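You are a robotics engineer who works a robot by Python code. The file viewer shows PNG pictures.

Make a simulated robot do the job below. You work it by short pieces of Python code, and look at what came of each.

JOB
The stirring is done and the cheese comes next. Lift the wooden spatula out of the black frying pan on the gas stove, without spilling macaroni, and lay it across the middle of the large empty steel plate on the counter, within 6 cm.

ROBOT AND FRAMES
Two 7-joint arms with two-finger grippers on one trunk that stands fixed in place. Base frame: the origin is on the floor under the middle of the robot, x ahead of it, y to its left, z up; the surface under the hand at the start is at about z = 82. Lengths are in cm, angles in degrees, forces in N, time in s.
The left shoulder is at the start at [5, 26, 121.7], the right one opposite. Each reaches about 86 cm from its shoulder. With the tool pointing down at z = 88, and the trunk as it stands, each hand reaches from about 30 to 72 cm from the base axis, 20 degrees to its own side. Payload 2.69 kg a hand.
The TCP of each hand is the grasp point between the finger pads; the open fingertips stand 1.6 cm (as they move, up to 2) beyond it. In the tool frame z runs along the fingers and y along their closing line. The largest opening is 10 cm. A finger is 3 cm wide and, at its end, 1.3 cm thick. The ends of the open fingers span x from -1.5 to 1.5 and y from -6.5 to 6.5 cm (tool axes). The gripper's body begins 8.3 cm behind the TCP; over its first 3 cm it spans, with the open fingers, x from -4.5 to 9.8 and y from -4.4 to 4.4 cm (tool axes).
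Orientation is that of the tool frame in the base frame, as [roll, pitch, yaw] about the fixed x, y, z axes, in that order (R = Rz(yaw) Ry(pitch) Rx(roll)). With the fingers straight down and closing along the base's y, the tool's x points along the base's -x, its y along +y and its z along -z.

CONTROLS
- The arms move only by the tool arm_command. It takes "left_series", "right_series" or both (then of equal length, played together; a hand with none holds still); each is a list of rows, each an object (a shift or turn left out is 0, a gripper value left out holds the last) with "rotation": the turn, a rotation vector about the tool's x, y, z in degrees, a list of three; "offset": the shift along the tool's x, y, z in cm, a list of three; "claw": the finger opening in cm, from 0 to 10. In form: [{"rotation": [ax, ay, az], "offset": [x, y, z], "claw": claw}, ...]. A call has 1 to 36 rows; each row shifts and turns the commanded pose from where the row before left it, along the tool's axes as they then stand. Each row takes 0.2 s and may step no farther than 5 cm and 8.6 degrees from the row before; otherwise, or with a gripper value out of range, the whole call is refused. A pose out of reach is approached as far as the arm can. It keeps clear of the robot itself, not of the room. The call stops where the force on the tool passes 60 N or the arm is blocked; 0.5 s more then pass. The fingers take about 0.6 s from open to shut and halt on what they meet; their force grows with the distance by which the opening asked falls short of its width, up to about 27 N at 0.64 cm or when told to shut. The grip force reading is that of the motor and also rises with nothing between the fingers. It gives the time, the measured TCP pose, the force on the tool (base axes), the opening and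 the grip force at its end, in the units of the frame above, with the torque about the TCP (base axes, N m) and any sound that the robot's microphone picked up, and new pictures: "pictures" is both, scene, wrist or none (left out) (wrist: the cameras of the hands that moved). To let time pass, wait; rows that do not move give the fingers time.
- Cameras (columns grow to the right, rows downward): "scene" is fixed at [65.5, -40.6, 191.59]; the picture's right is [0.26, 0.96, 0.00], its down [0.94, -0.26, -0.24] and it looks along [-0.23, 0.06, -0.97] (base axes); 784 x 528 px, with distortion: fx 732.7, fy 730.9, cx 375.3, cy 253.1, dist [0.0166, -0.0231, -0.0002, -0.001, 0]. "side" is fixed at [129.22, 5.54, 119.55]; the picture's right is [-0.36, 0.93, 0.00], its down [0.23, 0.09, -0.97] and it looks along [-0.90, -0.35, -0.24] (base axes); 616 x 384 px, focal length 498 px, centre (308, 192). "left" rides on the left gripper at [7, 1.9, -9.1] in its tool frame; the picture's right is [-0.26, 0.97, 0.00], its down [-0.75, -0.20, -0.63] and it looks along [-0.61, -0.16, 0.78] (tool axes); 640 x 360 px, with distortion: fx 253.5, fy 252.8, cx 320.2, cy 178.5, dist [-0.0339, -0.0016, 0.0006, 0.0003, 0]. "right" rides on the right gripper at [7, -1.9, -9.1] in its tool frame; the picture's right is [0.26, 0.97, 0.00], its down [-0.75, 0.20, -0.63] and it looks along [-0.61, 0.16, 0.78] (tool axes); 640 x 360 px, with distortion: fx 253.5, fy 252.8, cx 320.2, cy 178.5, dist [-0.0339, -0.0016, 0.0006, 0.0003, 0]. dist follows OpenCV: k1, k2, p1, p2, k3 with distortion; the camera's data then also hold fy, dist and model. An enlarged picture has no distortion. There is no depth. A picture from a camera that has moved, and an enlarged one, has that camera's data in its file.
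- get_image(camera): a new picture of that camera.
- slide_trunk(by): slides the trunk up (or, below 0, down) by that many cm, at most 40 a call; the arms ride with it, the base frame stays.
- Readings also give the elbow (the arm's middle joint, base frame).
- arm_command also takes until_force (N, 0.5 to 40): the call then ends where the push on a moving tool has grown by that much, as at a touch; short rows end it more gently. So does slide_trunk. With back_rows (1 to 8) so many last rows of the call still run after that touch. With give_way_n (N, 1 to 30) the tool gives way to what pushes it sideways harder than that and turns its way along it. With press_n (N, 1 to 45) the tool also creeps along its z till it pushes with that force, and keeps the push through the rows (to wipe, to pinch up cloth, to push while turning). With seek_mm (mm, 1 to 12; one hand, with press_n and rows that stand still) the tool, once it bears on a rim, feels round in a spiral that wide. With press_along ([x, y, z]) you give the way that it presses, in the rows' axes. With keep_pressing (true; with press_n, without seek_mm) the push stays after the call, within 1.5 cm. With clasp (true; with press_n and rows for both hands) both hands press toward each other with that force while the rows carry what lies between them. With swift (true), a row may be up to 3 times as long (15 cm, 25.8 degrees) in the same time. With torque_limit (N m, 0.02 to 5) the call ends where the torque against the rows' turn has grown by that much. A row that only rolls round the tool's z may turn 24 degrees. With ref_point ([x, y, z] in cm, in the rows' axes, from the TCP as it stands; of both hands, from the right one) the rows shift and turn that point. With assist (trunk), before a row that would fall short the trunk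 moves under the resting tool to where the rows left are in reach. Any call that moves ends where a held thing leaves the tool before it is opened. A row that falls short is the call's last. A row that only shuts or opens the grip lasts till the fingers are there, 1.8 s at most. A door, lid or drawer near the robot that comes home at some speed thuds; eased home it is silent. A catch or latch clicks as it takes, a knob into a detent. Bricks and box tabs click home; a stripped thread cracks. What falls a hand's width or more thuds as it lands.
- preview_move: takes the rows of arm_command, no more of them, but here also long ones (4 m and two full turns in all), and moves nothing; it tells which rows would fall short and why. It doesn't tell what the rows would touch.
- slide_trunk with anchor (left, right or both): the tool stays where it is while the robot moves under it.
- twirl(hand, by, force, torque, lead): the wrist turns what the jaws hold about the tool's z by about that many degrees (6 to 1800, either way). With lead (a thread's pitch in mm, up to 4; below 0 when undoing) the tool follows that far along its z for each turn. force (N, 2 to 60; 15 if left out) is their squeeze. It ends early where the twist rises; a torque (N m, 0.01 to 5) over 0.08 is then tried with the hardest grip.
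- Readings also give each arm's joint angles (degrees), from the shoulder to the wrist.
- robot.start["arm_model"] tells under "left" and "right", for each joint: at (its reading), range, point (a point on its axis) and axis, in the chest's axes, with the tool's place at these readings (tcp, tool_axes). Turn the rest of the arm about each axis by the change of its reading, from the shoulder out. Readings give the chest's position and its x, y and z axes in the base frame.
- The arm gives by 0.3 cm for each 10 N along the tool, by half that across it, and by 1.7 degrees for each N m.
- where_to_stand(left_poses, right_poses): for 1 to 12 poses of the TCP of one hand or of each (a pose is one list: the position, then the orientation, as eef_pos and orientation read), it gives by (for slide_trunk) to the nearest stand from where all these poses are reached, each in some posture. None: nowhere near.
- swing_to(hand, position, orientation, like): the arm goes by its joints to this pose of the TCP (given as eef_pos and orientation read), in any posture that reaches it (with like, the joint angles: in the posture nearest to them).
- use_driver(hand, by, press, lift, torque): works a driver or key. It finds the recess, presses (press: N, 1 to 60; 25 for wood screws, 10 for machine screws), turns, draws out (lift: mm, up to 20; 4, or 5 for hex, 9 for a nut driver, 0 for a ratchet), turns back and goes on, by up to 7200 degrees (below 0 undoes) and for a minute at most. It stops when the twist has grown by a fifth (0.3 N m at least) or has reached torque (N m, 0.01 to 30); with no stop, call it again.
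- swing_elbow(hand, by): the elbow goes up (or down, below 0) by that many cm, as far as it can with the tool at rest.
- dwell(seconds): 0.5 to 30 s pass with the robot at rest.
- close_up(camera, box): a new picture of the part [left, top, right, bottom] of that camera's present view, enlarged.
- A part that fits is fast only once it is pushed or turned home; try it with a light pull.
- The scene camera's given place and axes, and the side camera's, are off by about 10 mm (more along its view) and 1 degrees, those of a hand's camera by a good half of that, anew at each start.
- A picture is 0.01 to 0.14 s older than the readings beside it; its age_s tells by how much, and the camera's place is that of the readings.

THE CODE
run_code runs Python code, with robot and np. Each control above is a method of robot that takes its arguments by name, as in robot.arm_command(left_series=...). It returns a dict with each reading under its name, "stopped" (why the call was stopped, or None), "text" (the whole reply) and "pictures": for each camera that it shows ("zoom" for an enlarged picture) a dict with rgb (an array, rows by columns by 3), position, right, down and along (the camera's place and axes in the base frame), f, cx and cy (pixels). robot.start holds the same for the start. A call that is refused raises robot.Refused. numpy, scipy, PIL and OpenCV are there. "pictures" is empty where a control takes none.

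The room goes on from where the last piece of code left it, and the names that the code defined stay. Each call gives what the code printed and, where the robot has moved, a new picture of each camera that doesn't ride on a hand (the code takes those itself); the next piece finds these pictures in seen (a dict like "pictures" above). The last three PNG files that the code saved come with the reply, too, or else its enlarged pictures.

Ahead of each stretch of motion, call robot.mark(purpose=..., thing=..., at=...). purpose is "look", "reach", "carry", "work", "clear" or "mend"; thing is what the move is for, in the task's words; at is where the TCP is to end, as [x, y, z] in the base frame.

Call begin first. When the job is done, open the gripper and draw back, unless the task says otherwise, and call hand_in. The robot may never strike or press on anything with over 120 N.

Request:
begin()

```text
The code runs in /workdir/runs/start0.
time: 0.0
left_eef_pos: [37.5, -4.48, 121.09]
left_orientation: [180.0, -0.1, -179.9]
left_ft_force: [0.0, 0.1, 0.2]
left_moment: [-0.03, -0.01, -0.04]
left_width: 9.98
left_finger_force: 0.0
left_joint angles: [114.5, 5.2, -82.1, 90.3, -65.2, 99.2, -91.1]
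left_elbow: [35.13, 26.81, 135.63]
right_eef_pos: [33.57, -38.81, 117.14]
right_orientation: [180.0, 0.0, -179.9]
right_ft_force: [-0.7, 0.4, 0.3]
right_moment: [0.04, -0.02, 0.0]
right_width: 10.01
right_finger_force: 0.2
right_joint angles: [1.5, 113.1, 17.0, 121.9, -60.8, 92.3, -144.3]
right_elbow: [6.59, -56.16, 135.15]
trunk travel left (down, up): [-27.5, 4.8]
chest position: [0.04, -0.06, 121.74]
chest axes: [[1.0, 0.0002, 0.0], [-0.0002, 1.0, 0.0], [0.0, 0.0, 1.0]]
at 0 s; pictures: scene, side
```

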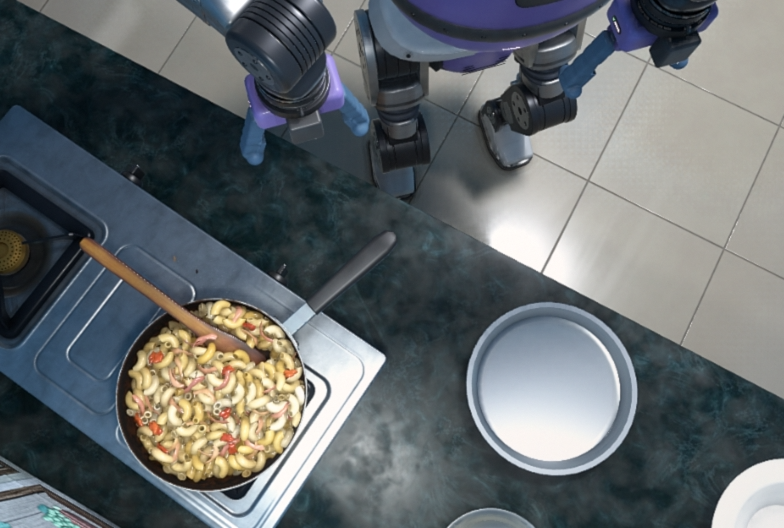

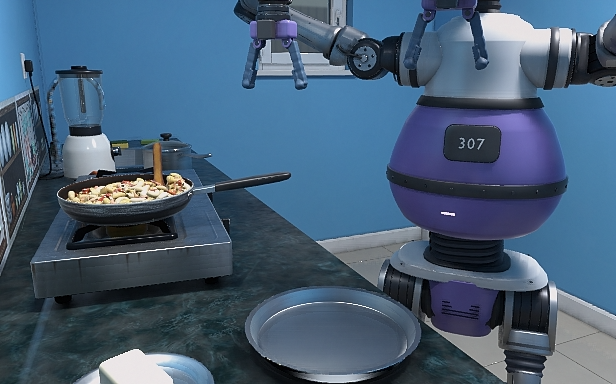

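```python
import numpy as np, cv2
from PIL import Image
print(robot.start.keys())
for k,v in robot.start['pictures'].items(): print(k,{a:b for a,b in v.items() if a!='rgb'})
print(robot.start['arm_model'])
z1=robot.close_up(camera='scene',box=[50,200,330,400])
z2=robot.close_up(camera='side',box=[40,120,240,245])
r=robot.get_image(camera='right')
print({a:b for a,b in z1['pictures']['zoom'].items() if a!='rgb'})
Image.fromarray(z1['pictures']['zoom']['rgb']).save('a.png')
Image.fromarray(z2['pictures']['zoom']['rgb']).save('b.png')
Image.fromarray(r['pictures']['right']['rgb']).save('c.png')
print({a:b for a,b in r['pictures']['right'].items() if a!='rgb'})
```

```text
dict_keys(['stopped', 'text', 'time', 'left_eef_pos', 'left_orientation', 'left_ft_force', 'left_moment', 'left_width', 'left_finger_force', 'left_joint angles', 'left_elbow', 'right_eef_pos', 'right_orientation', 'right_ft_force', 'right_moment', 'right_width', 'right_finger_force', 'right_joint angles', 'right_elbow', 'trunk travel left (down, up)', 'chest position', 'chest axes', 'pictures', 'arm_model'])
scene {'position': array([ 65.5 , -40.6 , 191.59]), 'right': array([0.264 , 0.9645, 0.    ]), 'down': array([ 0.9371, -0.2565, -0.2367]), 'along': array([-0.2283,  0.0625, -0.9716]), 'f': 732.7, 'cx': 375.3, 'cy': 253.1, 'fy': 730.9, 'dist': array([ 0.0166, -0.0231, -0.0002, -0.001 ,  0.    ]), 'model': 'radial', 'age_s': 0.117}
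right {'position': array([ 26.56, -40.66, 126.19]), 'right': array([-2.585e-01,  9.660e-01,  4.000e-04]), 'down': array([0.7508, 0.2006, 0.6294]), 'along': array([ 0.6079,  0.163 , -0.7771]), 'f': 253.5, 'cx': 320.2, 'cy': 178.5, 'fy': 252.8, 'dist': array([-0.0339, -0.0016,  0.0006,  0.0003,  0.    ]), 'model': 'radial', 'age_s': 0.091}
left {'position': array([ 30.34,  -2.45, 130.26]), 'right': array([ 0.2575,  0.9662, -0.0012]), 'down': array([ 0.7515, -0.1995,  0.6289]), 'along': array([ 0.6074, -0.1629, -0.7775]), 'f': 253.5, 'cx': 320.2, 'cy': 178.5, 'fy': 252.8, 'dist': array([-0.0339, -0.0016,  0.0006,  0.0003,  0.    ]), 'model': 'radial', 'age_s': 0.108}
side {'position': array([129.22,   5.54, 119.55]), 'right': array([-0.3618,  0.9323,  0.    ]), 'down': array([ 0.2252,  0.0874, -0.9704]), 'along': array([-0.9047, -0.3511, -0.2415]), 'f': 498.4, 'cx': 308.0, 'cy': 192.0, 'age_s': 0.118}
{'left': {'at': [114.47, 5.18, -82.14, 90.31, -65.24, 99.16, -91.12], 'range': [[-66.0, 170.0], [-23.0, 147.0], [-147.0, 147.0], [2.0, 144.0], [-164.0, 164.0], [-115.0, 115.0], [-172.0, 172.0]], 'point': [[5.0, 19.14, 0.0], [5.0, 26.0, 0.0], [13.97, 26.89, 4.08], [34.96, 27.0, 13.94], [36.98, 17.07, 16.39], [37.41, -4.41, 19.86], [37.41, -4.41, 14.36]], 'axis': [[0.0, -1.0, 0.0], [-0.4142, 0.0, 0.9102], [-0.9065, -0.0902, -0.4125], [0.4215, -0.1362, -0.8965], [-0.0197, 0.987, -0.1592], [0.9998, 0.02, -0.0001], [0.0001, 0.0, 1.0]], 'slides': [False, False, False, False, False, False, False], 'tcp': [37.41, -4.41, -0.64], 'tool_axes': [[-1.0, -0.0004, 0.0001], [-0.0004, 1.0, 0.0], [-0.0001, 0.0, -1.0]]}, 'right': {'at': [1.5, 113.08, 16.95, 121.95, -60.78, 92.34, -144.27], 'range': [[-66.0, 170.0], [-23.0, 147.0], [-147.0, 147.0], [2.0, 144.0], [-164.0, 164.0], [-115.0, 115.0],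 [-172.0, 172.0]], 'point': [[5.0, -19.14, 0.0], [5.0, -26.0, 0.0], [4.9, -35.11, 3.88], [6.56, -56.13, 13.52], [15.85, -51.59, 14.92], [33.49, -38.89, 15.82], [33.5, -38.89, 10.32]], 'axis': [[0.0, -1.0, 0.0], [-0.9997, 0.0, -0.0262], [-0.0103, -0.92, 0.3919], [-0.3145, 0.375, 0.872], [0.8109, 0.5838, 0.0414], [-0.5843, 0.8116, 0.0001], [0.0004, 0.0004, -1.0]], 'slides': [False, False, False, False, False, False, False], 'tcp': [33.5, -38.88, -4.68], 'tool_axes': [[-1.0, -0.0004, -0.0004], [-0.0004, 1.0, 0.0004], [0.0004, 0.0004, -1.0]]}}
{'position': array([ 65.5 , -40.6 , 191.59]), 'right': array([0.264 , 0.9645, 0.    ]), 'down': array([ 0.9371, -0.2565, -0.2367]), 'along': array([-0.2283,  0.0625, -0.9716]), 'f': 1927.5, 'cx': 877.7, 'cy': 139.8, 'age_s': 0.117}
{'position': array([ 26.56, -40.66, 126.19]), 'right': array([-2.585e-01,  9.660e-01,  4.000e-04]), 'down': array([0.7508, 0.2006, 0.6294]), 'along': array([ 0.6079,  0.163 , -0.7771]), 'f': 253.5, 'cx': 320.2, 'cy': 178.5, 'fy': 252.8, 'dist': array([-0.0339, -0.0016,  0.0006,  0.0003,  0.    ]), 'model': 'radial', 'age_s': 0.091}
at 0 s; pictures: a.png, b.png, c.png
```

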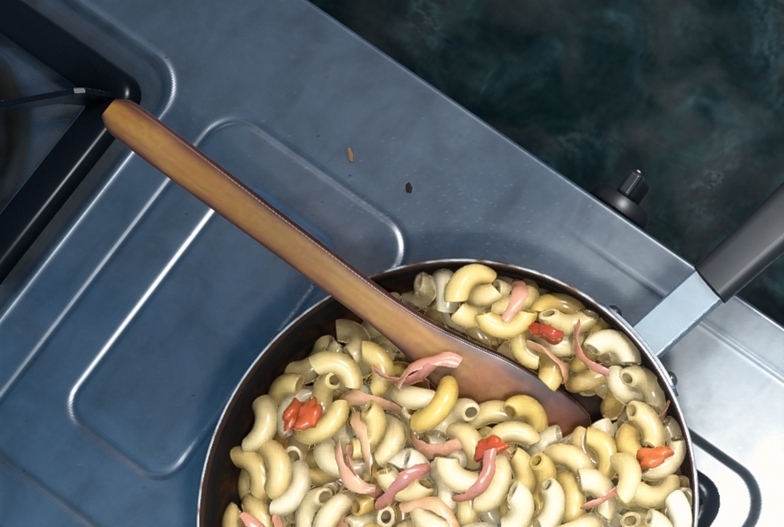

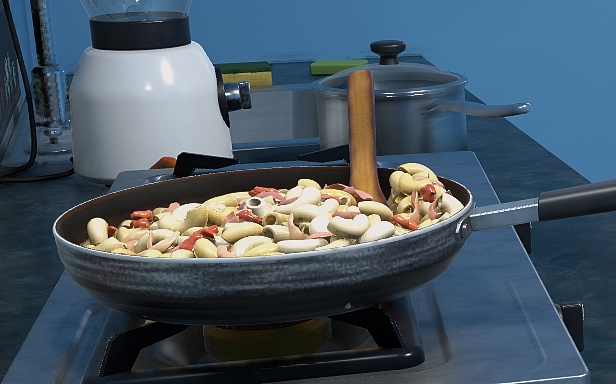

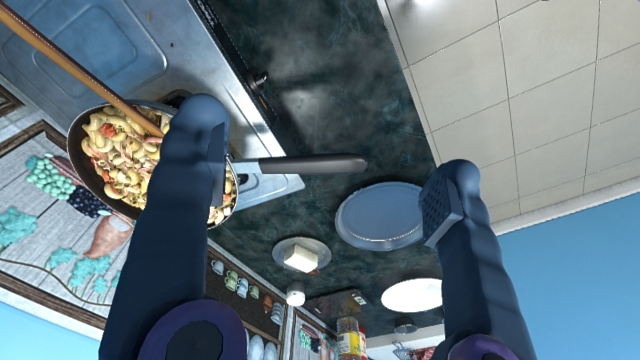

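```python
from scipy.spatial.transform import Rotation as Rot
def ray(c,u,v):
    if c.get('dist') is not None:
        K=np.array([[c['f'],0,c['cx']],[0,c.get('fy',c['f']),c['cy']],[0,0,1]])
        x,y=cv2.undistortPoints(np.array([[[u,v]]],float),K,np.array(c['dist']))[0,0]
    else:
        x=(u-c['cx'])/c['f']; y=(v-c['cy'])/c.get('fy',c['f'])
    d=np.array(c['along'])+x*np.array(c['right'])+y*np.array(c['down'])
    return np.array(c['position']),d/np.linalg.norm(d)
def proj(c,p):
    d=np.array(p,float)-c['position']
    X=np.array([d@c['right'],d@c['down'],d@c['along']])
    K=np.array([[c['f'],0,c['cx']],[0,c.get('fy',c['f']),c['cy']],[0,0,1]])
    dist=np.array(c['dist']) if c.get('dist') is not None else np.zeros(5)
    return cv2.projectPoints(X[None],np.zeros(3),np.zeros(3),K,dist)[0][0,0]
def atz(c,u,v,z):
    o,d=ray(c,u,v); return o+d*(z-o[2])/d[2]
def tri(*rs):
    A=np.zeros((3,3));b=np.zeros(3)
    for o,d in rs:
        M=np.eye(3)-np.outer(d,d);A+=M;b+=M@o
    p=np.linalg.solve(A,b)
    return p,[round(float(np.linalg.norm(np.cross(p-o,d))),2) for o,d in rs]
np.set_printoptions(precision=2,suppress=True)
Z1=z1['pictures']['zoom'];Z2=z2['pictures']['zoom'];R0=r['pictures']['right']
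S=robot.start['pictures']['scene'];D=robot.start['pictures']['side'];L0=robot.start['pictures']['left']
print('handle end',tri(ray(Z1,113,108),ray(Z2,360,71)))
print('pan handle end',tri(ray(S,393,236),ray(D,291,175),ray(R0,367,163)))
print('pan handle root',tri(ray(S,311,307),ray(D,215,187),ray(R0,260,166)))
z3=robot.close_up(camera='right',box=[0,0,240,240])
z4=robot.close_up(camera='left',box=[0,0,640,360])
z5=robot.close_up(camera='scene',box=[160,280,310,380])
Image.fromarray(z3['pictures']['zoom']['rgb']).save('a.png')
Image.fromarray(z4['pictures']['zoom']['rgb']).save('b.png')
Image.fromarray(z5['pictures']['zoom']['rgb']).save('c.png')
```

```text
handle end (array([ 33.39, -69.74, 102.39]), [0.03, 0.03])
pan handle end (array([ 42.69, -31.21, 100.01]), [0.75, 0.56, 1.04])
pan handle root (array([ 48.71, -44.18,  97.59]), [0.62, 0.63, 0.83])
at 0 s; pictures: a.png, b.png, c.png
```

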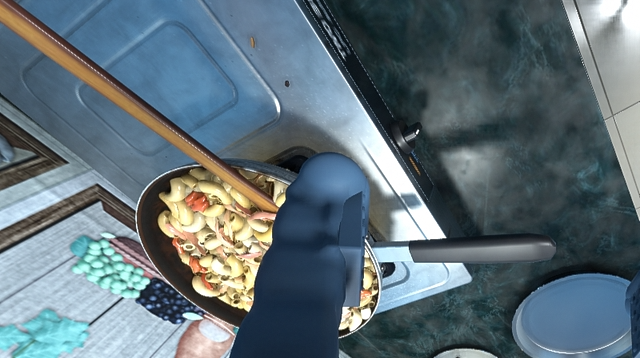

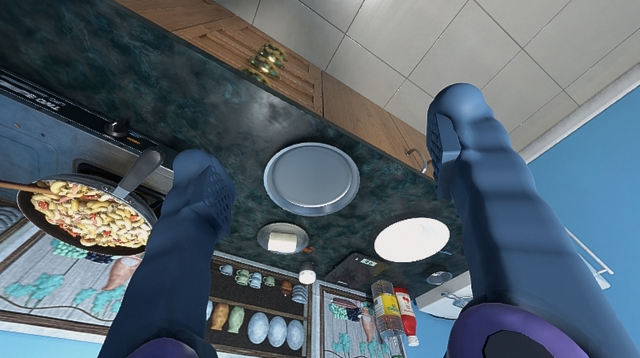

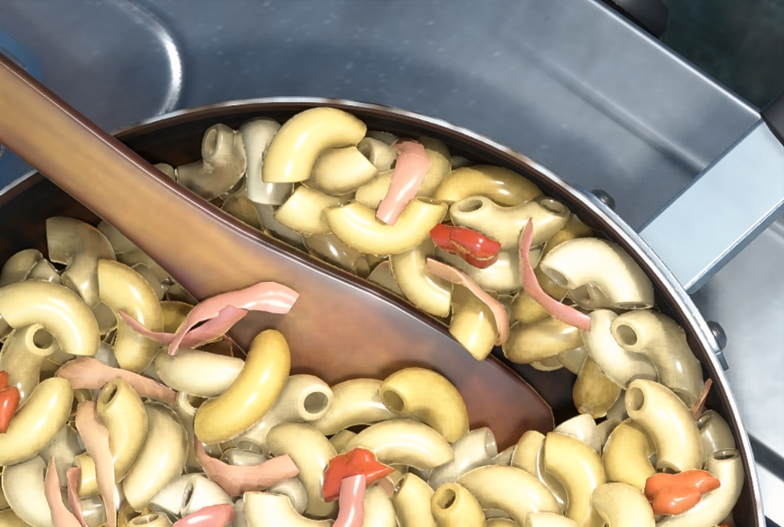

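```python
Z3=z3['pictures']['zoom'];Z4=z4['pictures']['zoom'];Z5=z5['pictures']['zoom']
def plane(c,a,b):
    o,d1=ray(c,*a);_,d2=ray(c,*b);n=np.cross(d1,d2);return o,n/np.linalg.norm(n)
def hit(r_,pl):
    o,d=r_;p,n=pl;return o+d*((p-o)@n)/(d@n)
pR=plane(Z3,(10,17),(240,186))
pD=plane(Z2,(360,80),(364,180))
for uv in [(113,108),(150,138),(200,175),(250,213),(300,252),(350,289),(400,325),(450,362),(590,420)]:
    print(uv,hit(ray(Z1,*uv),pR),hit(ray(Z1,*uv),pD))
# shrimp-like strip on blade
print('strip',tri(ray(Z1,430,365),ray(Z3,262,215),ray(Z2,350,190)))
print('red',tri(ray(Z1,302,412),ray(Z3,196,201),ray(Z2,265,192)))
# circles
from scipy.optimize import least_squares
def fitc(obs,x0):
    def res(x):
        out=[]
        for c,pts in obs:
            for uv in pts:
                p=atz(c,*uv,x[2]);o=c['position']
                dd=p[:2]-x[:2]; n=dd/np.linalg.norm(dd)
                _,d=ray(c,*uv)
                t=np.array([-n[1],n[0],0]); m=np.cross(t,d); m/=np.linalg.norm(m)
                out.append((np.linalg.norm(dd)-x[3])*abs(m[:2]@n))
        return out
    s=least_squares(res,x0);return s.x,np.round(s.fun,2)
pan_S=[(116,400),(211,298),(306,390),(211,492),(143,330),(280,326),(280,462),(146,466)]
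pan_D=[(54,228),(472,200),(260,260),(260,168),(130,255),(400,238)]
print('pan',fitc([(S,pan_S),(Z2,pan_D)],[55,-55,97,12]))
pl_S=[(467,388),(552,302),(637,390),(552,475)]
pl_D=[(245,327),(421,332),(330,286),(335,376)]
pl_L=[(264,178),(360,180),(311,142),(311,216)]
print('plate',fitc([(S,pl_S),(D,pl_D),(Z4,pl_L)],[60,-10,85,12]))
print('plate',fitc([(S,pl_S),(D,pl_D)],[60,-10,85,12]))
print('plate',fitc([(S,pl_S),(Z4,pl_L)],[60,-10,85,12]))
z6=robot.close_up(camera='scene',box=[440,290,665,490])
z7=robot.close_up(camera='side',box=[230,260,440,384])
z8=robot.close_up(camera='side',box=[125,130,205,205])
Image.fromarray(z6['pictures']['zoom']['rgb']).save('a.png')
Image.fromarray(z7['pictures']['zoom']['rgb']).save('b.png')
Image.fromarray(z8['pictures']['zoom']['rgb']).save('c.png')
```

```text
(113, 108) [ 33.04 -70.03 101.45] [ 26.18 -76.24  82.41]
(150, 138) [ 34.75 -68.78 100.75] [ 32.56 -70.79  94.28]
(200, 175) [ 36.95 -67.01  99.96] [ 29.09 -74.29  74.7 ]
(250, 213) [ 39.22 -65.25  99.11] [ 28.85 -74.97  62.64]
(300, 252) [ 41.53 -63.49  98.2 ] [ 32.86 -71.77  64.41]
(350, 289) [ 43.8  -61.67  97.38] [ 28.21 -76.81  29.7 ]
(400, 325) [ 46.04 -59.82  96.61] [  8.8  -96.6  -85.18]
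(450, 362) [ 48.34 -57.97  95.77] [ -25.79 -133.03 -318.24]
(590, 420) [ 52.96 -51.93  95.62] [ 68.55 -37.85 214.91]
strip (array([ 48.77, -58.58,  97.05]), [0.33, 0.59, 0.52])
red (array([ 49.31, -65.14,  96.39]), [0.43, 0.75, 0.55])
pan (array([ 55.51, -59.33,  97.5 ,  12.03]), array([-0.13,  0.19, -0.06, -0.13,  0.14, -0.04,  0.22, -0.44,  0.42,
       -0.27,  0.17,  0.16, -0.01,  0.05]))
plate (array([ 66.86, -14.6 ,  84.24,  12.46]), array([-0.24,  0.67, -0.18, -0.94,  0.34, -0.19, -0.4 ,  0.61,  0.15,
        0.13, -0.45,  0.72]))
plate (array([ 66.31, -14.57,  83.49,  12.49]), array([-0.49,  0.26,  0.16, -0.4 ,  0.61, -0.31,  0.06,  0.27]))
plate (array([ 66.18, -14.56,  85.85,  12.17]), array([ 0.09,  0.01, -0.29, -0.05, -0.13,  0.25,  0.02,  0.15]))
at 0 s; pictures: a.png, b.png, c.png
```

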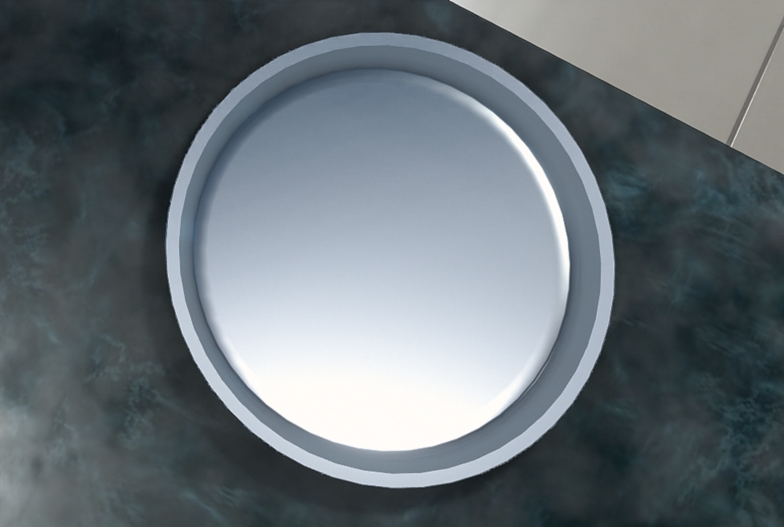

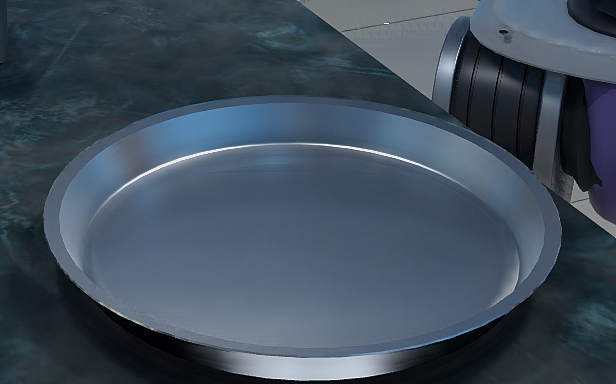

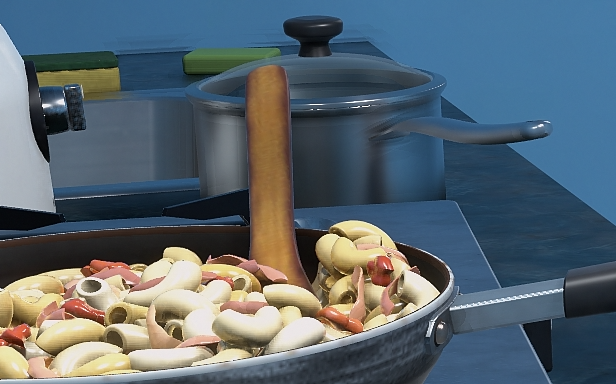

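```python
def Rof(o): return Rot.from_euler('xyz',o,degrees=True)
def Rtool(head,lean=0,roll=0):
    # lean>0: fingers point forward along heading; roll about heading axis
    return Rot.from_euler('z',head,degrees=True)*Rot.from_euler('y',-lean,degrees=True)*Rot.from_euler('x',roll,degrees=True)*Rof([180,0,180])
def rows_from(p0,R0_,poses):
    rows=[];p=np.array(p0,float);R=R0_
    for q,Q,c in poses:
        row={'offset':[float(v) for v in R.inv().apply(np.array(q)-p)],'rotation':[float(v) for v in (R.inv()*Q).as_rotvec(degrees=True)]}
        if c is not None: row['claw']=float(c)
        rows.append(row);p=np.array(q,float);R=Q
    return rows
def slerp(A,B,t): return A*Rot.from_rotvec((A.inv()*B).as_rotvec()*t)
def ease(n,k=0.7):
    t=np.arange(1,n+1)/n
    return (1-k)*t+k*(3*t**2-2*t**3)
def cur(s): return np.array(s['right_eef_pos'],float),Rof(s['right_orientation'])
def show(s):
    for k in ['stopped','time','right_eef_pos','right_orientation','right_ft_force','right_moment','right_width','right_finger_force','right_joint angles','right_elbow']: print(k,s.get(k))
st=robot.start
p0,Q0=cur(st)
H=38.3
poses=[([39.6,-64.8,107.5],Rtool(H),5.5),([39.6,-64.8,99.5],Rtool(H),None),([43,-62,110],Rtool(H,-25),None),([43,-62,118],Rtool(H,-25),None),([55,-35,110],Rtool(H,10),None),([62,-18,86],Rtool(H,17),None)]
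print(Rtool(H,17).as_matrix())
pv=robot.preview_move(right_series=rows_from(p0,Q0,poses));print(pv['text'])
```

```text
[[-0.75 -0.62  0.23]
 [-0.59  0.78  0.18]
 [-0.29  0.   -0.96]]
right hand would fall short: row 1, 2, 3, 4, 5, 6 (row 1: joint 7 at its end (1 is at the shoulder); short by 17.4 cm and 23.0 degrees; another posture of the arm reaches the last pose; with assist the robot looks for a place from which the rows are in reach)
at 0 s; pictures: scene, side
```

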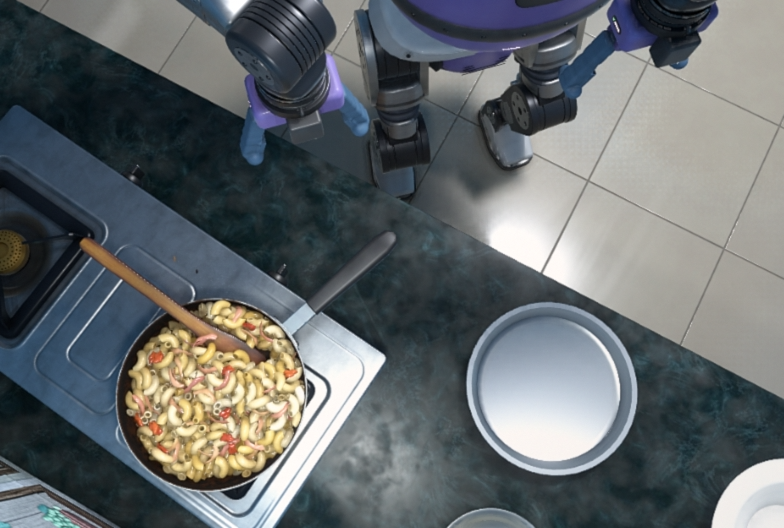

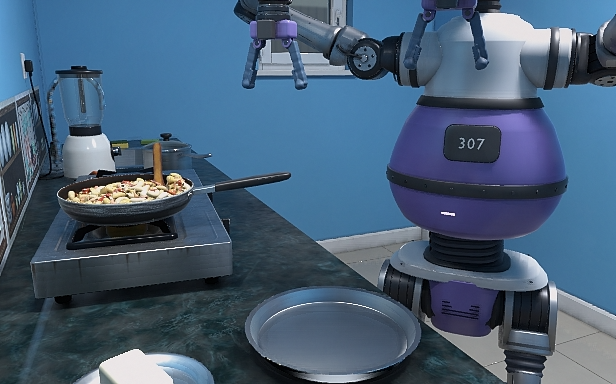

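```python
M=robot.start['arm_model']['right']
chest=np.array(robot.start['chest position'])
lo=np.array(M['range'])[:,0];hi=np.array(M['range'])[:,1]
def fk(q,ch=None):
    ch=chest if ch is None else ch
    R=np.eye(3);t=np.zeros(3);pts=[]
    for i in range(7):
        a=np.array(M['axis'][i]);a=a/np.linalg.norm(a);p=np.array(M['point'][i])
        pts.append(R@p+t+ch)
        Ri=Rot.from_rotvec(a*np.radians(q[i]-M['at'][i])).as_matrix()
        t=t+R@(p-Ri@p);R=R@Ri
    return R@np.array(M['tcp'])+t+ch,Rot.from_matrix(R@np.array(M['tool_axes']).T),pts
def ik(p,Q,q0,w=0.002):
    def res(q):
        a,B,_=fk(q);return np.r_[a-p,(B.inv()*Q).as_rotvec(degrees=True)*0.5,w*(q-q0)]
    s=least_squares(res,np.clip(q0,lo+1.01,hi-1.01),bounds=(lo+1,hi-1));return s.x,np.linalg.norm(s.fun[:6])
rng=np.random.default_rng(0)
for name,hd in [('fwd',H),('rev',H-180)]:
    print(name)
    sols=[]
    for i in range(30):
        q,e=ik(np.array([39.6,-64.8,99.5]),Rtool(hd),rng.uniform(lo,hi))
        if e<0.05: sols.append(q)
    for q in sorted(sols,key=lambda q:(np.sign(q[5]),fk(q)[2][3][2])): print(np.round(q),fk(q)[2][3])
```

```text
fwd
[  17.   62.   13.   81.   56. -114.  -53.] [ 11.39 -55.46 108.01]
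[  63.   14.   65.   81.  -57. -113. -120.] [ 33.73 -35.53 108.32]
[  16.   65.   11.   81.   60. -111.  -52.] [ 10.69 -56.13 109.22]
[  14.   70.    7.   81.   66. -107.  -49.] [  9.69 -57.12 111.42]
[ 15.  82.  -9.  81.  81. -95. -46.] [  8.25 -58.68 117.39]
[-19. 101.   3.  81. 103. -76. -47.] [  9.06 -58.4  127.32]
[ 102.   10.  106.   81. -105.  -74. -126.] [ 36.51 -33.94 128.11]
[ 109.   13.  112.   81. -114.  -68. -124.] [ 35.41 -35.06 131.2 ]
[ 131.   27.  136.   81. -156.  -49. -102.] [ 27.64 -42.37 139.52]
[  17.   62.   13.   81. -124.  114.  127.] [ 11.38 -55.46 108.01]
[  17.   62.   13.   81. -124.  114.  127.] [ 11.38 -55.46 108.01]
[  13.   73.    3.   81. -109.  104.  132.] [  9.12 -57.69 113.03]
[ 74.  10.  76.  81. 109. 103.  55.] [ 36.07 -33.66 113.24]
[ 113.   88. -117.   81.  -89.   86.  135.] [  8.15 -58.97 122.08]
[-49.  93.  44.  81. -88.  85. 135.] [  8.19 -58.96 122.56]
[ 133.   87. -138.   81.  -87.   85.  135.] [  8.19 -58.96 122.63]
[-42.  93.  36.  81. -87.  85. 135.] [  8.21 -58.95 122.85]
[-29.  95.  22.  81. -85.  83. 135.] [  8.32 -58.9  123.78]
[105.  11. 108.  81.  72.  72.  55.] [ 36.15 -34.31 129.3 ]
[120.  18. 124.  81.  49.  58.  64.] [ 32.37 -37.98 136.02]
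[139.  35. 145.  81.   2.  47.  92.] [ 23.62 -45.99 140.46]
[139.  35. 145.  81.   2.  47.  92.] [ 23.51 -46.09 140.46]
[140.  37. 146.  81.  -2.  47.  95.] [ 22.88 -46.65 140.47]
[140.  37. 146.  81.  -2.  47.  95.] [ 22.88 -46.65 140.47]
rev
[  17.   62.   13.   81.   56. -114.  127.] [ 11.37 -55.46 108.01]
[  63.   14.   65.   81.  -56. -114.   60.] [ 33.53 -35.7  108.01]
[  63.   14.   65.   81.  -56. -114.   60.] [ 33.53 -35.7  108.01]
[ 85.   8.  88.  81. -85. -92.  52.] [ 37.3  -32.84 119.19]
[ 68.  88. -70.  81.  90. -88. 135.] [  8.1  -58.98 121.23]
[ 82.  88. -84.  81.  90. -87. 135.] [  8.11 -58.98 121.49]
[  96.   88. -100.   81.   91.  -87.  135.] [  8.12 -58.98 121.75]
[ 104.   88. -108.   81.   91.  -87.  135.] [  8.13 -58.98 121.9 ]
[-39.  93.  33.  81.  93. -84. 135.] [  8.22 -58.94 122.98]
[ 107.   12.  110.   81. -111.  -70.   55.] [ 35.79 -34.68 130.29]
[-20. 110.  -6.  81. 114. -68. 130.] [ 10.6  -57.19 131.37]
[-24. 119. -14.  81. 128. -59. 125.] [ 13.09 -55.15 135.24]
[-28. 126. -20.  81. 140. -54. 119.] [ 15.49 -53.11 137.61]
[-32. 133. -25.  81. 153. -50. 111.] [ 18.01 -50.94 139.23]
[ 134.   30.  139.   81. -163.  -48.   82.] [ 26.35 -43.54 140.  ]
[-35. 137. -28.  81. 163. -48. 105.] [ 19.98 -49.22 140.  ]
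[  64.   13.   66.   81.  122.  113. -121.] [ 33.99 -35.31 108.73]
[ 54.  88. -56.  81. -91.  88. -45.] [  8.08 -58.97 120.95]
[  98.   88. -101.   81.  -89.   87.  -45.] [  8.11 -58.98 121.78]
[ 114.   88. -118.   81.  -89.   86.  -45.] [  8.13 -58.97 122.09]
[ 116.   88. -120.   81.  -88.   86.  -45.] [  8.14 -58.97 122.14]
[  93.    9.   96.   81.   86.   84. -128.] [ 37.33 -32.98 123.26]
[ 121.   19.  126.   81.   46.   56. -115.] [ 31.78 -38.54 136.65]
[140.  37. 146.  81.  -2.  47. -85.] [ 22.86 -46.66 140.47]
at 0 s; pictures: none, as the robot has not moved
```

```python
FL=Rot.from_euler('z',180,degrees=True)
def RT(head,lean=0,roll=0): return Rtool(head,lean,roll)*FL
def path(p0,Q0,p1,Q1,n,c0=None,c1=None,k=0.7,bump=np.zeros(3)):
    out=[]
    for t in ease(n,k):
        c=None if c1 is None else (c1 if c0 is None else c0+(c1-c0)*t)
        out.append((np.array(p0)*(1-t)+np.array(p1)*t+np.array(bump)*4*t*(1-t),slerp(Q0,Q1,t),c))
    return out
pre=np.array([39.6,-64.8,107.0])
P1=path(p0,Q0,pre,RT(H),20,10,5.0,k=0.35,bump=[0,0,2])
rows=rows_from(p0,Q0,P1)
print(max(np.linalg.norm(x['rotation']) for x in rows),max(np.linalg.norm(x['offset']) for x in rows))
poses=P1+[([39.6,-64.8,99.5],RT(H),None),([42,-63,108],RT(H,-25),None),([43,-62,118],RT(H,-25),None),([48,-50,112],RT(H,5),None),([55,-35,108],RT(H,12),None),([62,-18,95],RT(H,17),None),([62,-18,86],RT(H,17),None)]
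pv=robot.preview_move(right_series=rows_from(p0,Q0,poses));print(pv['text'])
q=np.array(M['at'])
for p,Q,c in poses:
    q,e=ik(np.array(p),Q,q);print(np.round(q),round(e,2),fk(q)[2][3])
```

```text
8.318342500000028 1.6900902329420027
right hand would fall short: row 26, 27 (row 26: joint 1, 2 at its end (1 is at the shoulder); short by 6.4 cm and 1.0 degrees; another posture of the arm reaches the last pose; with assist the robot looks for a place from which the rows are in reach)
[   2.  113.   16.  121.  -61.   93. -141.] 0.0 [  6.42 -56.25 135.14]
[   4.  112.   14.  120.  -62.   93. -137.] 0.0 [  6.16 -56.4  134.83]
[   5.  112.   11.  118.  -63.   93. -133.] 0.0 [  5.89 -56.53 134.54]
[   6.  112.    9.  117.  -64.   93. -128.] 0.0 [  5.63 -56.65 134.28]
[   8.  111.    6.  115.  -65.   93. -123.] 0.0 [  5.38 -56.73 134.08]
[   9.  111.    4.  114.  -66.   93. -118.] 0.0 [  5.17 -56.78 133.96]
[  10.  111.    1.  112.  -66.   92. -113.] 0.0 [  4.99 -56.79 133.92]
[  10.  111.   -1.  110.  -67.   92. -108.] 0.0 [  4.88 -56.78 133.95]
[  10.  112.   -3.  107.  -67.   91. -103.] 0.0 [  4.85 -56.76 134.01]
[ 10. 112.  -5. 105. -68.  90. -97.] 0.0 [  4.9  -56.73 134.07]
[  9. 112.  -7. 103. -68.  88. -92.] 0.0 [  5.05 -56.71 134.13]
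[  8. 112.  -8. 100. -68.  87. -86.] 0.0 [  5.29 -56.71 134.14]
[  7. 112.  -8.  98. -68.  86. -81.] 0.0 [  5.61 -56.71 134.11]
[  5. 112.  -9.  95. -68.  85. -75.] 0.0 [  5.99 -56.73 134.04]
[  3. 112.  -9.  93. -68.  84. -70.] 0.0 [  6.44 -56.76 133.93]
[  0. 112.  -9.  90. -68.  82. -65.] 0.0 [  6.93 -56.79 133.78]
[ -2. 112.  -8.  87. -68.  81. -61.] 0.0 [  7.45 -56.82 133.61]
[ -5. 112.  -7.  85. -67.  80. -56.] 0.0 [  7.99 -56.85 133.42]
[ -7. 111.  -7.  83. -67.  79. -53.] 0.0 [  8.52 -56.86 133.25]
[-10. 111.  -6.  80. -66.  79. -50.] 0.0 [  9.03 -56.86 133.08]
[-19. 107.  -4.  81. -69.  70. -48.] 0.0 [ 10.06 -57.62 130.22]
[-37. 130.   4.  74. -64.  85. -43.] 0.0 [ 19.44 -51.15 137.75]
[-31. 135.   6.  68. -61.  96. -49.] 0.0 [ 18.93 -49.1  140.96]
[-25. 125.  13.  88. -54.  73. -33.] 0.0 [ 15.15 -52.7  138.5 ]
[-41. 139.  25.  91. -48.  55. -19.] 0.0 [ 23.29 -46.89 139.8 ]
[-65. 146.  43.  92. -70.  38.   7.] 5.62 [ 31.15 -43.38 132.31]
[-65. 146.  33.  97. -74.  25.  10.] 10.45 [ 31.1  -43.6  132.05]
at 0 s; pictures: scene, side
```

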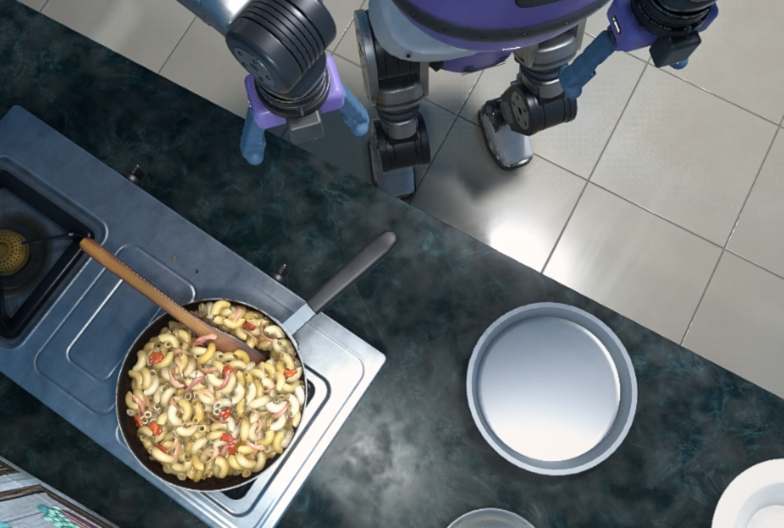

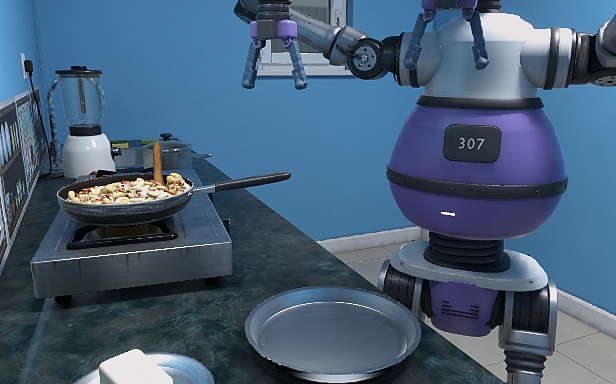

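```python
pre=np.array([39.6,-64.8,109.0])
def ik2(p,Q,j1,q0):
    def res(q):
        a,B,_=fk(q);return np.r_[a-p,(B.inv()*Q).as_rotvec(degrees=True)*0.5,0.1*(q[0]-j1)]
    s=least_squares(res,q0,bounds=(lo+1,hi-1));return s.x,np.linalg.norm(s.fun[:6])
keys=[(pre,RT(H)),([39.6,-64.8,99.5],RT(H)),([42,-63,108],RT(H,-25)),([43,-62,118],RT(H,-25)),([48,-50,112],RT(H,5)),([55,-35,108],RT(H,12)),([62,-18,95],RT(H,17)),([62,-18,86],RT(H,17))]
for j1 in [30,50,70,90]:
    q,e=ik2(pre,RT(H),j1,np.array([j1,85,-j1,81,-89,95,-45.]))
    print('j1',j1,np.round(q),e,fk(q)[2][3])
    qa=np.array(M['at'])
    print(' swing',[ (np.round(fk(qa+(q-qa)*t)[0]).tolist(), round(float(np.degrees(np.arccos(-fk(qa+(q-qa)*t)[1].as_matrix()[2,2]))))) for t in np.linspace(0,1,7)])
    for a,b in zip(keys[:-1],keys[1:]):
        for p,Q,_ in path(a[0],a[1],b[0],b[1],5,k=0): q,e=ik(p,Q,q)
        print('   ',np.round(q),round(e,2),fk(q)[2][3])
```

```text
j1 30 [  32.   78.   -6.   80. -106.  114.  -47.] 0.25440314010891335 [ 10.58 -58.27 116.73]
 swing [([34.0, -39.0, 117.0], 0), ([36.0, -44.0, 118.0], 5), ([38.0, -50.0, 118.0], 8), ([38.0, -55.0, 117.0], 8), ([39.0, -59.0, 115.0], 7), ([39.0, -63.0, 112.0], 5), ([39.0, -65.0, 109.0], 0)]
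    [  13.   76.    0.   81. -106.  101.  -47.] 0.0 [  8.72 -58.11 114.5 ]
    [ 103.   72.  -99.   74. -103.  114.  -40.] 0.0 [ 16.83 -56.85 124.14]
    [ 136.   61. -135.   68.  -87.  114.  -43.] 0.0 [ 18.01 -54.28 133.07]
    [ 133.   70. -127.   88.  -75.   90.  -25.] 0.0 [ 15.14 -56.58 129.47]
    [ 122.   54. -124.   91.  -70.   71.   -9.] 0.0 [ 23.15 -51.91 131.56]
    [ 102.   29. -123.   78.  -75.   50.    6.] 0.0 [ 34.35 -40.48 126.84]
    [  92.   26. -125.   72.  -78.   42.    5.] 0.0 [ 35.55 -38.81 121.82]
j1 50 [ 50.  84. -32.  80. -97. 107. -46.] 9.822863726279636e-12 [  9.5  -58.78 120.22]
 swing [([34.0, -39.0, 117.0], 0), ([36.0, -45.0, 118.0], 4), ([37.0, -50.0, 117.0], 6), ([38.0, -55.0, 116.0], 7), ([38.0, -59.0, 114.0], 6), ([39.0, -62.0, 111.0], 3), ([40.0, -65.0, 109.0], 0)]
    [ 39.  87. -39.  81. -92.  89. -45.] 0.0 [  8.07 -58.96 120.45]
    [ 103.   72.  -99.   74. -103.  114.  -40.] 0.0 [ 16.83 -56.85 124.14]
    [ 136.   61. -135.   68.  -87.  114.  -43.] 0.0 [ 18.01 -54.28 133.07]
    [ 133.   70. -127.   88.  -75.   90.  -25.] 0.0 [ 15.14 -56.58 129.47]
    [ 122.   54. -124.   91.  -70.   71.   -9.] 0.0 [ 23.15 -51.91 131.56]
    [ 102.   29. -123.   78.  -75.   50.    6.] 0.0 [ 34.35 -40.48 126.84]
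    [  92.   26. -125.   72.  -78.   42.    5.] 0.0 [ 35.55 -38.81 121.82]
j1 70 [ 70.  86. -55.  80. -94. 105. -46.] 2.435847702985128e-14 [  9.12 -58.87 121.49]
 swing [([34.0, -39.0, 117.0], 0), ([35.0, -45.0, 118.0], 4), ([36.0, -51.0, 117.0], 6), ([37.0, -56.0, 115.0], 7), ([38.0, -60.0, 113.0], 6), ([38.0, -62.0, 111.0], 4), ([40.0, -65.0, 109.0], 0)]
    [ 61.  88. -63.  81. -91.  88. -45.] 0.0 [  8.08 -58.97 121.1 ]
    [ 103.   72.  -99.   74. -103.  114.  -40.] 0.0 [ 16.83 -56.85 124.14]
    [ 136.   61. -135.   68.  -87.  114.  -43.] 0.0 [ 18.01 -54.28 133.07]
    [ 133.   70. -127.   88.  -75.   90.  -25.] 0.0 [ 15.14 -56.58 129.47]
    [ 122.   54. -124.   91.  -70.   71.   -9.] 0.0 [ 23.15 -51.91 131.56]
    [ 102.   29. -123.   78.  -75.   50.    6.] 0.0 [ 34.35 -40.48 126.84]
    [  92.   26. -125.   72.  -78.   42.    5.] 0.0 [ 35.55 -38.81 121.82]
j1 90 [ 90.  87. -76.  80. -92. 103. -46.] 7.291238121480425e-12 [  8.93 -58.89 122.21]
 swing [([34.0, -39.0, 117.0], 0), ([35.0, -46.0, 117.0], 4), ([36.0, -51.0, 116.0], 7), ([36.0, -56.0, 114.0], 8), ([37.0, -60.0, 112.0], 7), ([38.0, -62.0, 110.0], 4), ([40.0, -65.0, 109.0], 0)]
    [ 81.  88. -84.  81. -90.  87. -45.] 0.0 [  8.1  -58.98 121.49]
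    [ 103.   72.  -99.   74. -103.  114.  -40.] 0.0 [ 16.83 -56.85 124.14]
    [ 136.   61. -135.   68.  -87.  114.  -43.] 0.0 [ 18.01 -54.28 133.07]
    [ 133.   70. -127.   88.  -75.   90.  -25.] 0.0 [ 15.14 -56.58 129.47]
    [ 122.   54. -124.   91.  -70.   71.   -9.] 0.0 [ 23.15 -51.91 131.56]
    [ 102.   29. -123.   78.  -75.   50.    6.] 0.0 [ 34.35 -40.48 126.84]
    [  92.   26. -125.   72.  -78.   42.    5.] 0.0 [ 35.55 -38.81 121.82]
at 0 s; pictures: none, as the robot has not moved
```

```python
LEAN=10
G=np.array([39.8,-64.7,99.6]);QG=RT(H,LEAN)
pre=G-9*QG.apply([0,0,1])
ql,e=ik2(pre,QG,75,np.array([75,87,-70,80,-92,95,-46.]));print(ql,e,fk(ql)[2][3])
robot.mark(purpose='reach',thing='wooden spatula',at=[float(v) for v in pre])
st=robot.swing_to(hand='right',position=[float(v) for v in pre],orientation=[float(v) for v in QG.as_euler('xyz',degrees=True)],like=[float(v) for v in ql])
show(st)
R1=robot.get_image(camera='right')['pictures']['right']
Image.fromarray(R1['rgb']).resize((1280,720),Image.LANCZOS).save('a.png')
print({a:b for a,b in R1.items() if a!='rgb'})
```

```text
[ 75.    92.62 -63.84  80.06 -83.51  94.72 -49.75] 4.8952194921593794e-14 [  5.55 -59.11 122.52]
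stopped None
time 2.9
right_eef_pos [38.5, -65.74, 108.39]
right_orientation [-180.0, -10.0, 38.2]
right_ft_force [-0.4, 0.7, -0.4]
right_moment [-0.02, 0.01, 0.01]
right_width 10.01
right_finger_force 0.1
right_joint angles [59.0, 92.9, -48.3, 79.6, -82.6, 94.4, -49.9]
right_elbow [5.62, -59.18, 122.95]
{'position': array([ 41.55, -60.93, 118.61]), 'right': array([ 0.8 , -0.6 ,  0.04]), 'down': array([-0.54, -0.68,  0.49]), 'along': array([-0.27, -0.41, -0.87]), 'f': 253.5, 'cx': 320.2, 'cy': 178.5, 'fy': 252.8, 'dist': array([-0.03, -0.  ,  0.  ,  0.  ,  0.  ]), 'model': 'radial', 'age_s': 0.103}
at 3 s; pictures: scene, side, a.png
```

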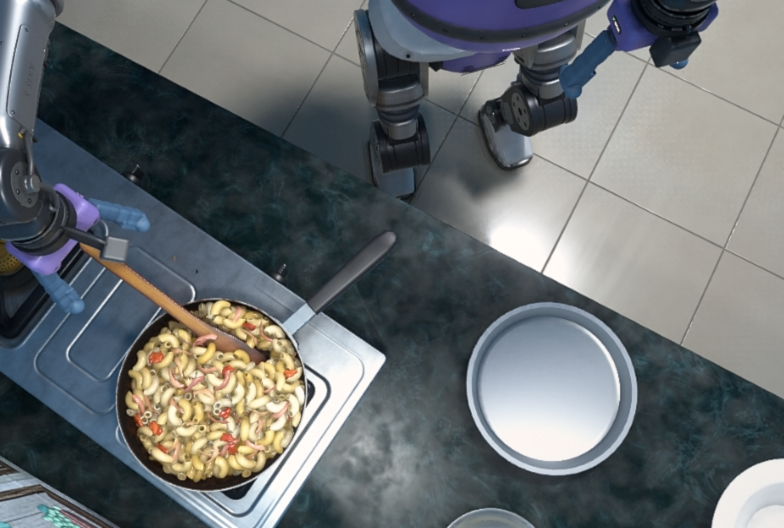

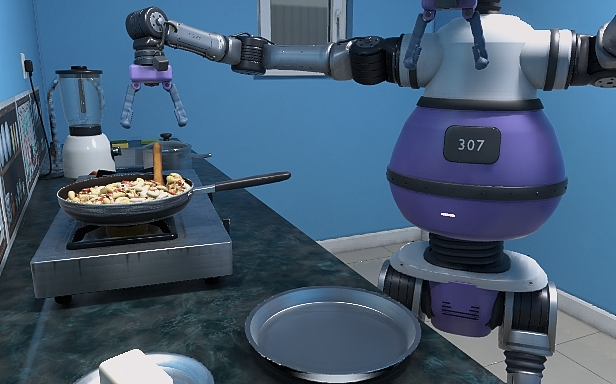

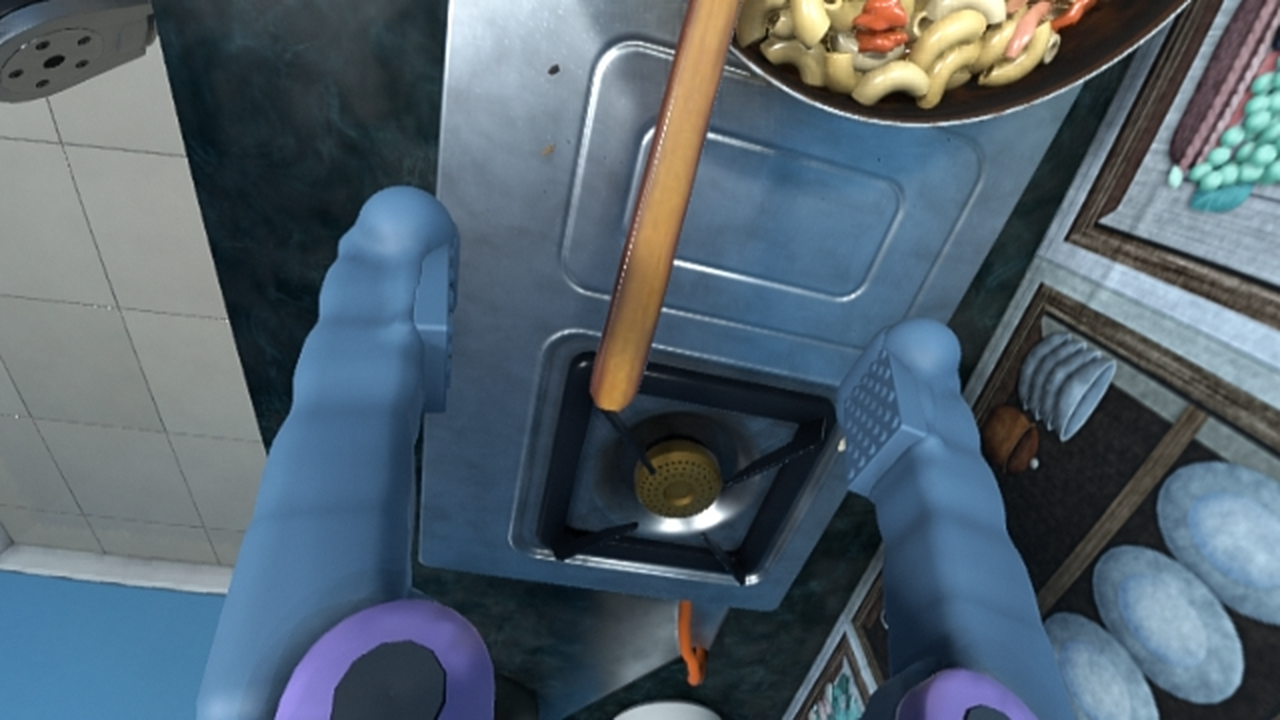

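```python
z9=robot.close_up(camera='right',box=[240,0,420,220]);Z9=z9['pictures']['zoom']
print(Z9['rgb'].shape)
print('end',tri(ray(R1,306,204),ray(Z1,113,108),ray(Z2,360,71)))
print('end R1+side',tri(ray(R1,306,204),ray(Z2,360,71)))
print('end R1+scene',tri(ray(R1,306,204),ray(Z1,113,108)))
for uv in [(306,204),(309,190),(318,150),(331,100),(343,55),(356,5)]:
    print(uv,hit(ray(R1,*uv),pR))
print('crumb',tri(ray(R1,277,34.5),ray(Z1,409,187),ray(Z3,287,84)))
print('crumb2',tri(ray(R1,274.5,75),ray(Z1,350,154),ray(Z3,253,42)))
print('red',tri(ray(R1,440,13),ray(Z1,302,412),ray(Z3,196,201),ray(Z2,265,192)))
im=R1['rgb'].copy();im=cv2.resize(im,(1280,720),interpolation=cv2.INTER_CUBIC)
ax=np.array([np.cos(np.radians(H))*np.cos(np.radians(17)),np.sin(np.radians(H))*np.cos(np.radians(17)),-np.sin(np.radians(17))])
for t in [-8.5,-4,0,4,8]:
    u=proj(R1,G+t*ax)*2;cv2.circle(im,(int(u[0]),int(u[1])),4,(0,255,0),-1)
pc,Qc=cur(st)
for y in [-5,0,5]:
    u=proj(R1,pc+Qc.apply([0,y,0]))*2;cv2.circle(im,(int(u[0]),int(u[1])),4,(255,0,0),-1)
Image.fromarray(im).save('a.png')
Image.fromarray(Z9['rgb']).save('b.png')
```

```text
(358, 640, 3)
end (array([ 33.84, -69.66, 102.45]), [0.54, 0.41, 0.18])
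end R1+side (array([ 34.31, -69.41, 102.57]), [0.28, 0.28])
end R1+scene (array([ 33.52, -70.13, 101.53]), [0.46, 0.46])
(306, 204) [ 33.54 -70.78 100.52]
(309, 190) [ 34.51 -69.99 100.18]
(318, 150) [ 37.15 -67.87  99.23]
(331, 100) [ 40.31 -65.52  97.96]
(343, 55) [ 43.03 -63.53  96.85]
(356, 5) [ 45.92 -61.39  95.7 ]
crumb (array([ 38.38, -58.69,  89.36]), [0.95, 1.15, 0.67])
crumb2 (array([ 35.58, -61.52,  88.78]), [0.86, 1.16, 0.6])
red (array([ 49.67, -65.17,  96.62]), [0.94, 0.69, 0.95, 0.24])
at 3 s; pictures: a.png, b.png
```

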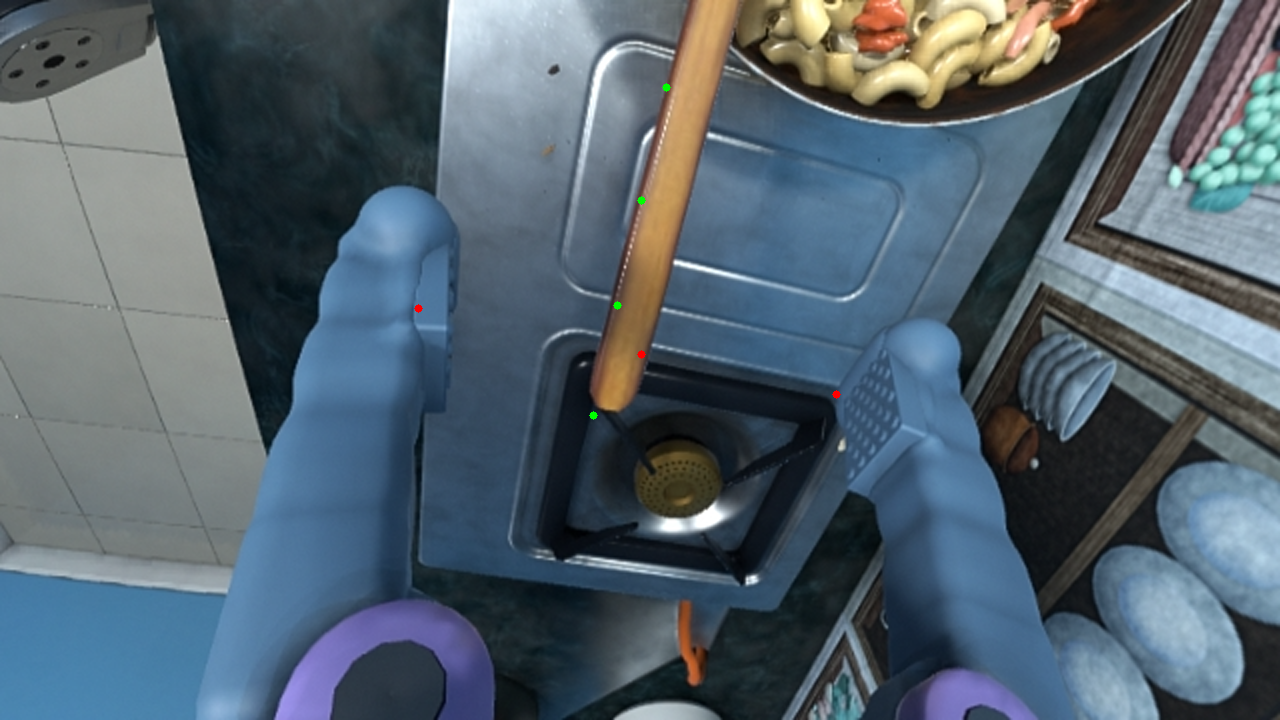

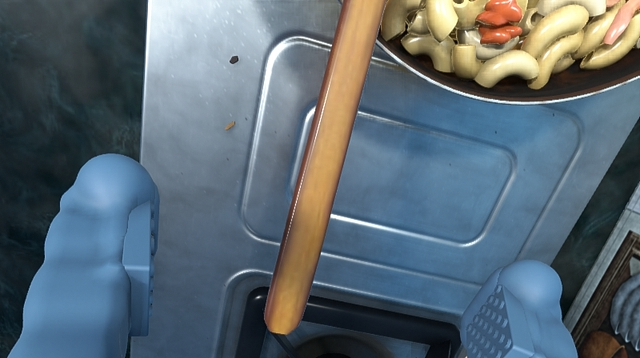

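```python
za=robot.close_up(camera='scene',box=[0,170,220,330])['pictures']['zoom']
zb=robot.close_up(camera='side',box=[80,60,240,190])['pictures']['zoom']
zc=robot.close_up(camera='right',box=[160,70,500,270])['pictures']['zoom']
def draw(c,pts,name):
    im=c['rgb'].copy()
    for p in pts:
        u=proj(c,p);cv2.circle(im,(int(round(u[0])),int(round(u[1]))),2,(255,0,0),-1)
        print(name,np.round(u,1))
    Image.fromarray(im).save(name)
pts=[pc+Qc.apply([0,y,z]) for y in (-5,5) for z in (0,1.6)]
draw(za,pts,'a.png');draw(zb,pts,'b.png');draw(zc,pts,'c.png')
```

```text
a.png [469.1 188. ]
a.png [488.6 204.1]
a.png [281.6 408.9]
a.png [304.9 421.5]
b.png [363.3 175.7]
b.png [364.8 197. ]
b.png [223.4 179.6]
b.png [225.  201.5]
c.png [106.6 152. ]
c.png [126.6 119.7]
c.png [473.5 227.8]
c.png [458.  192.4]
at 3 s; pictures: a.png, b.png, c.png
```

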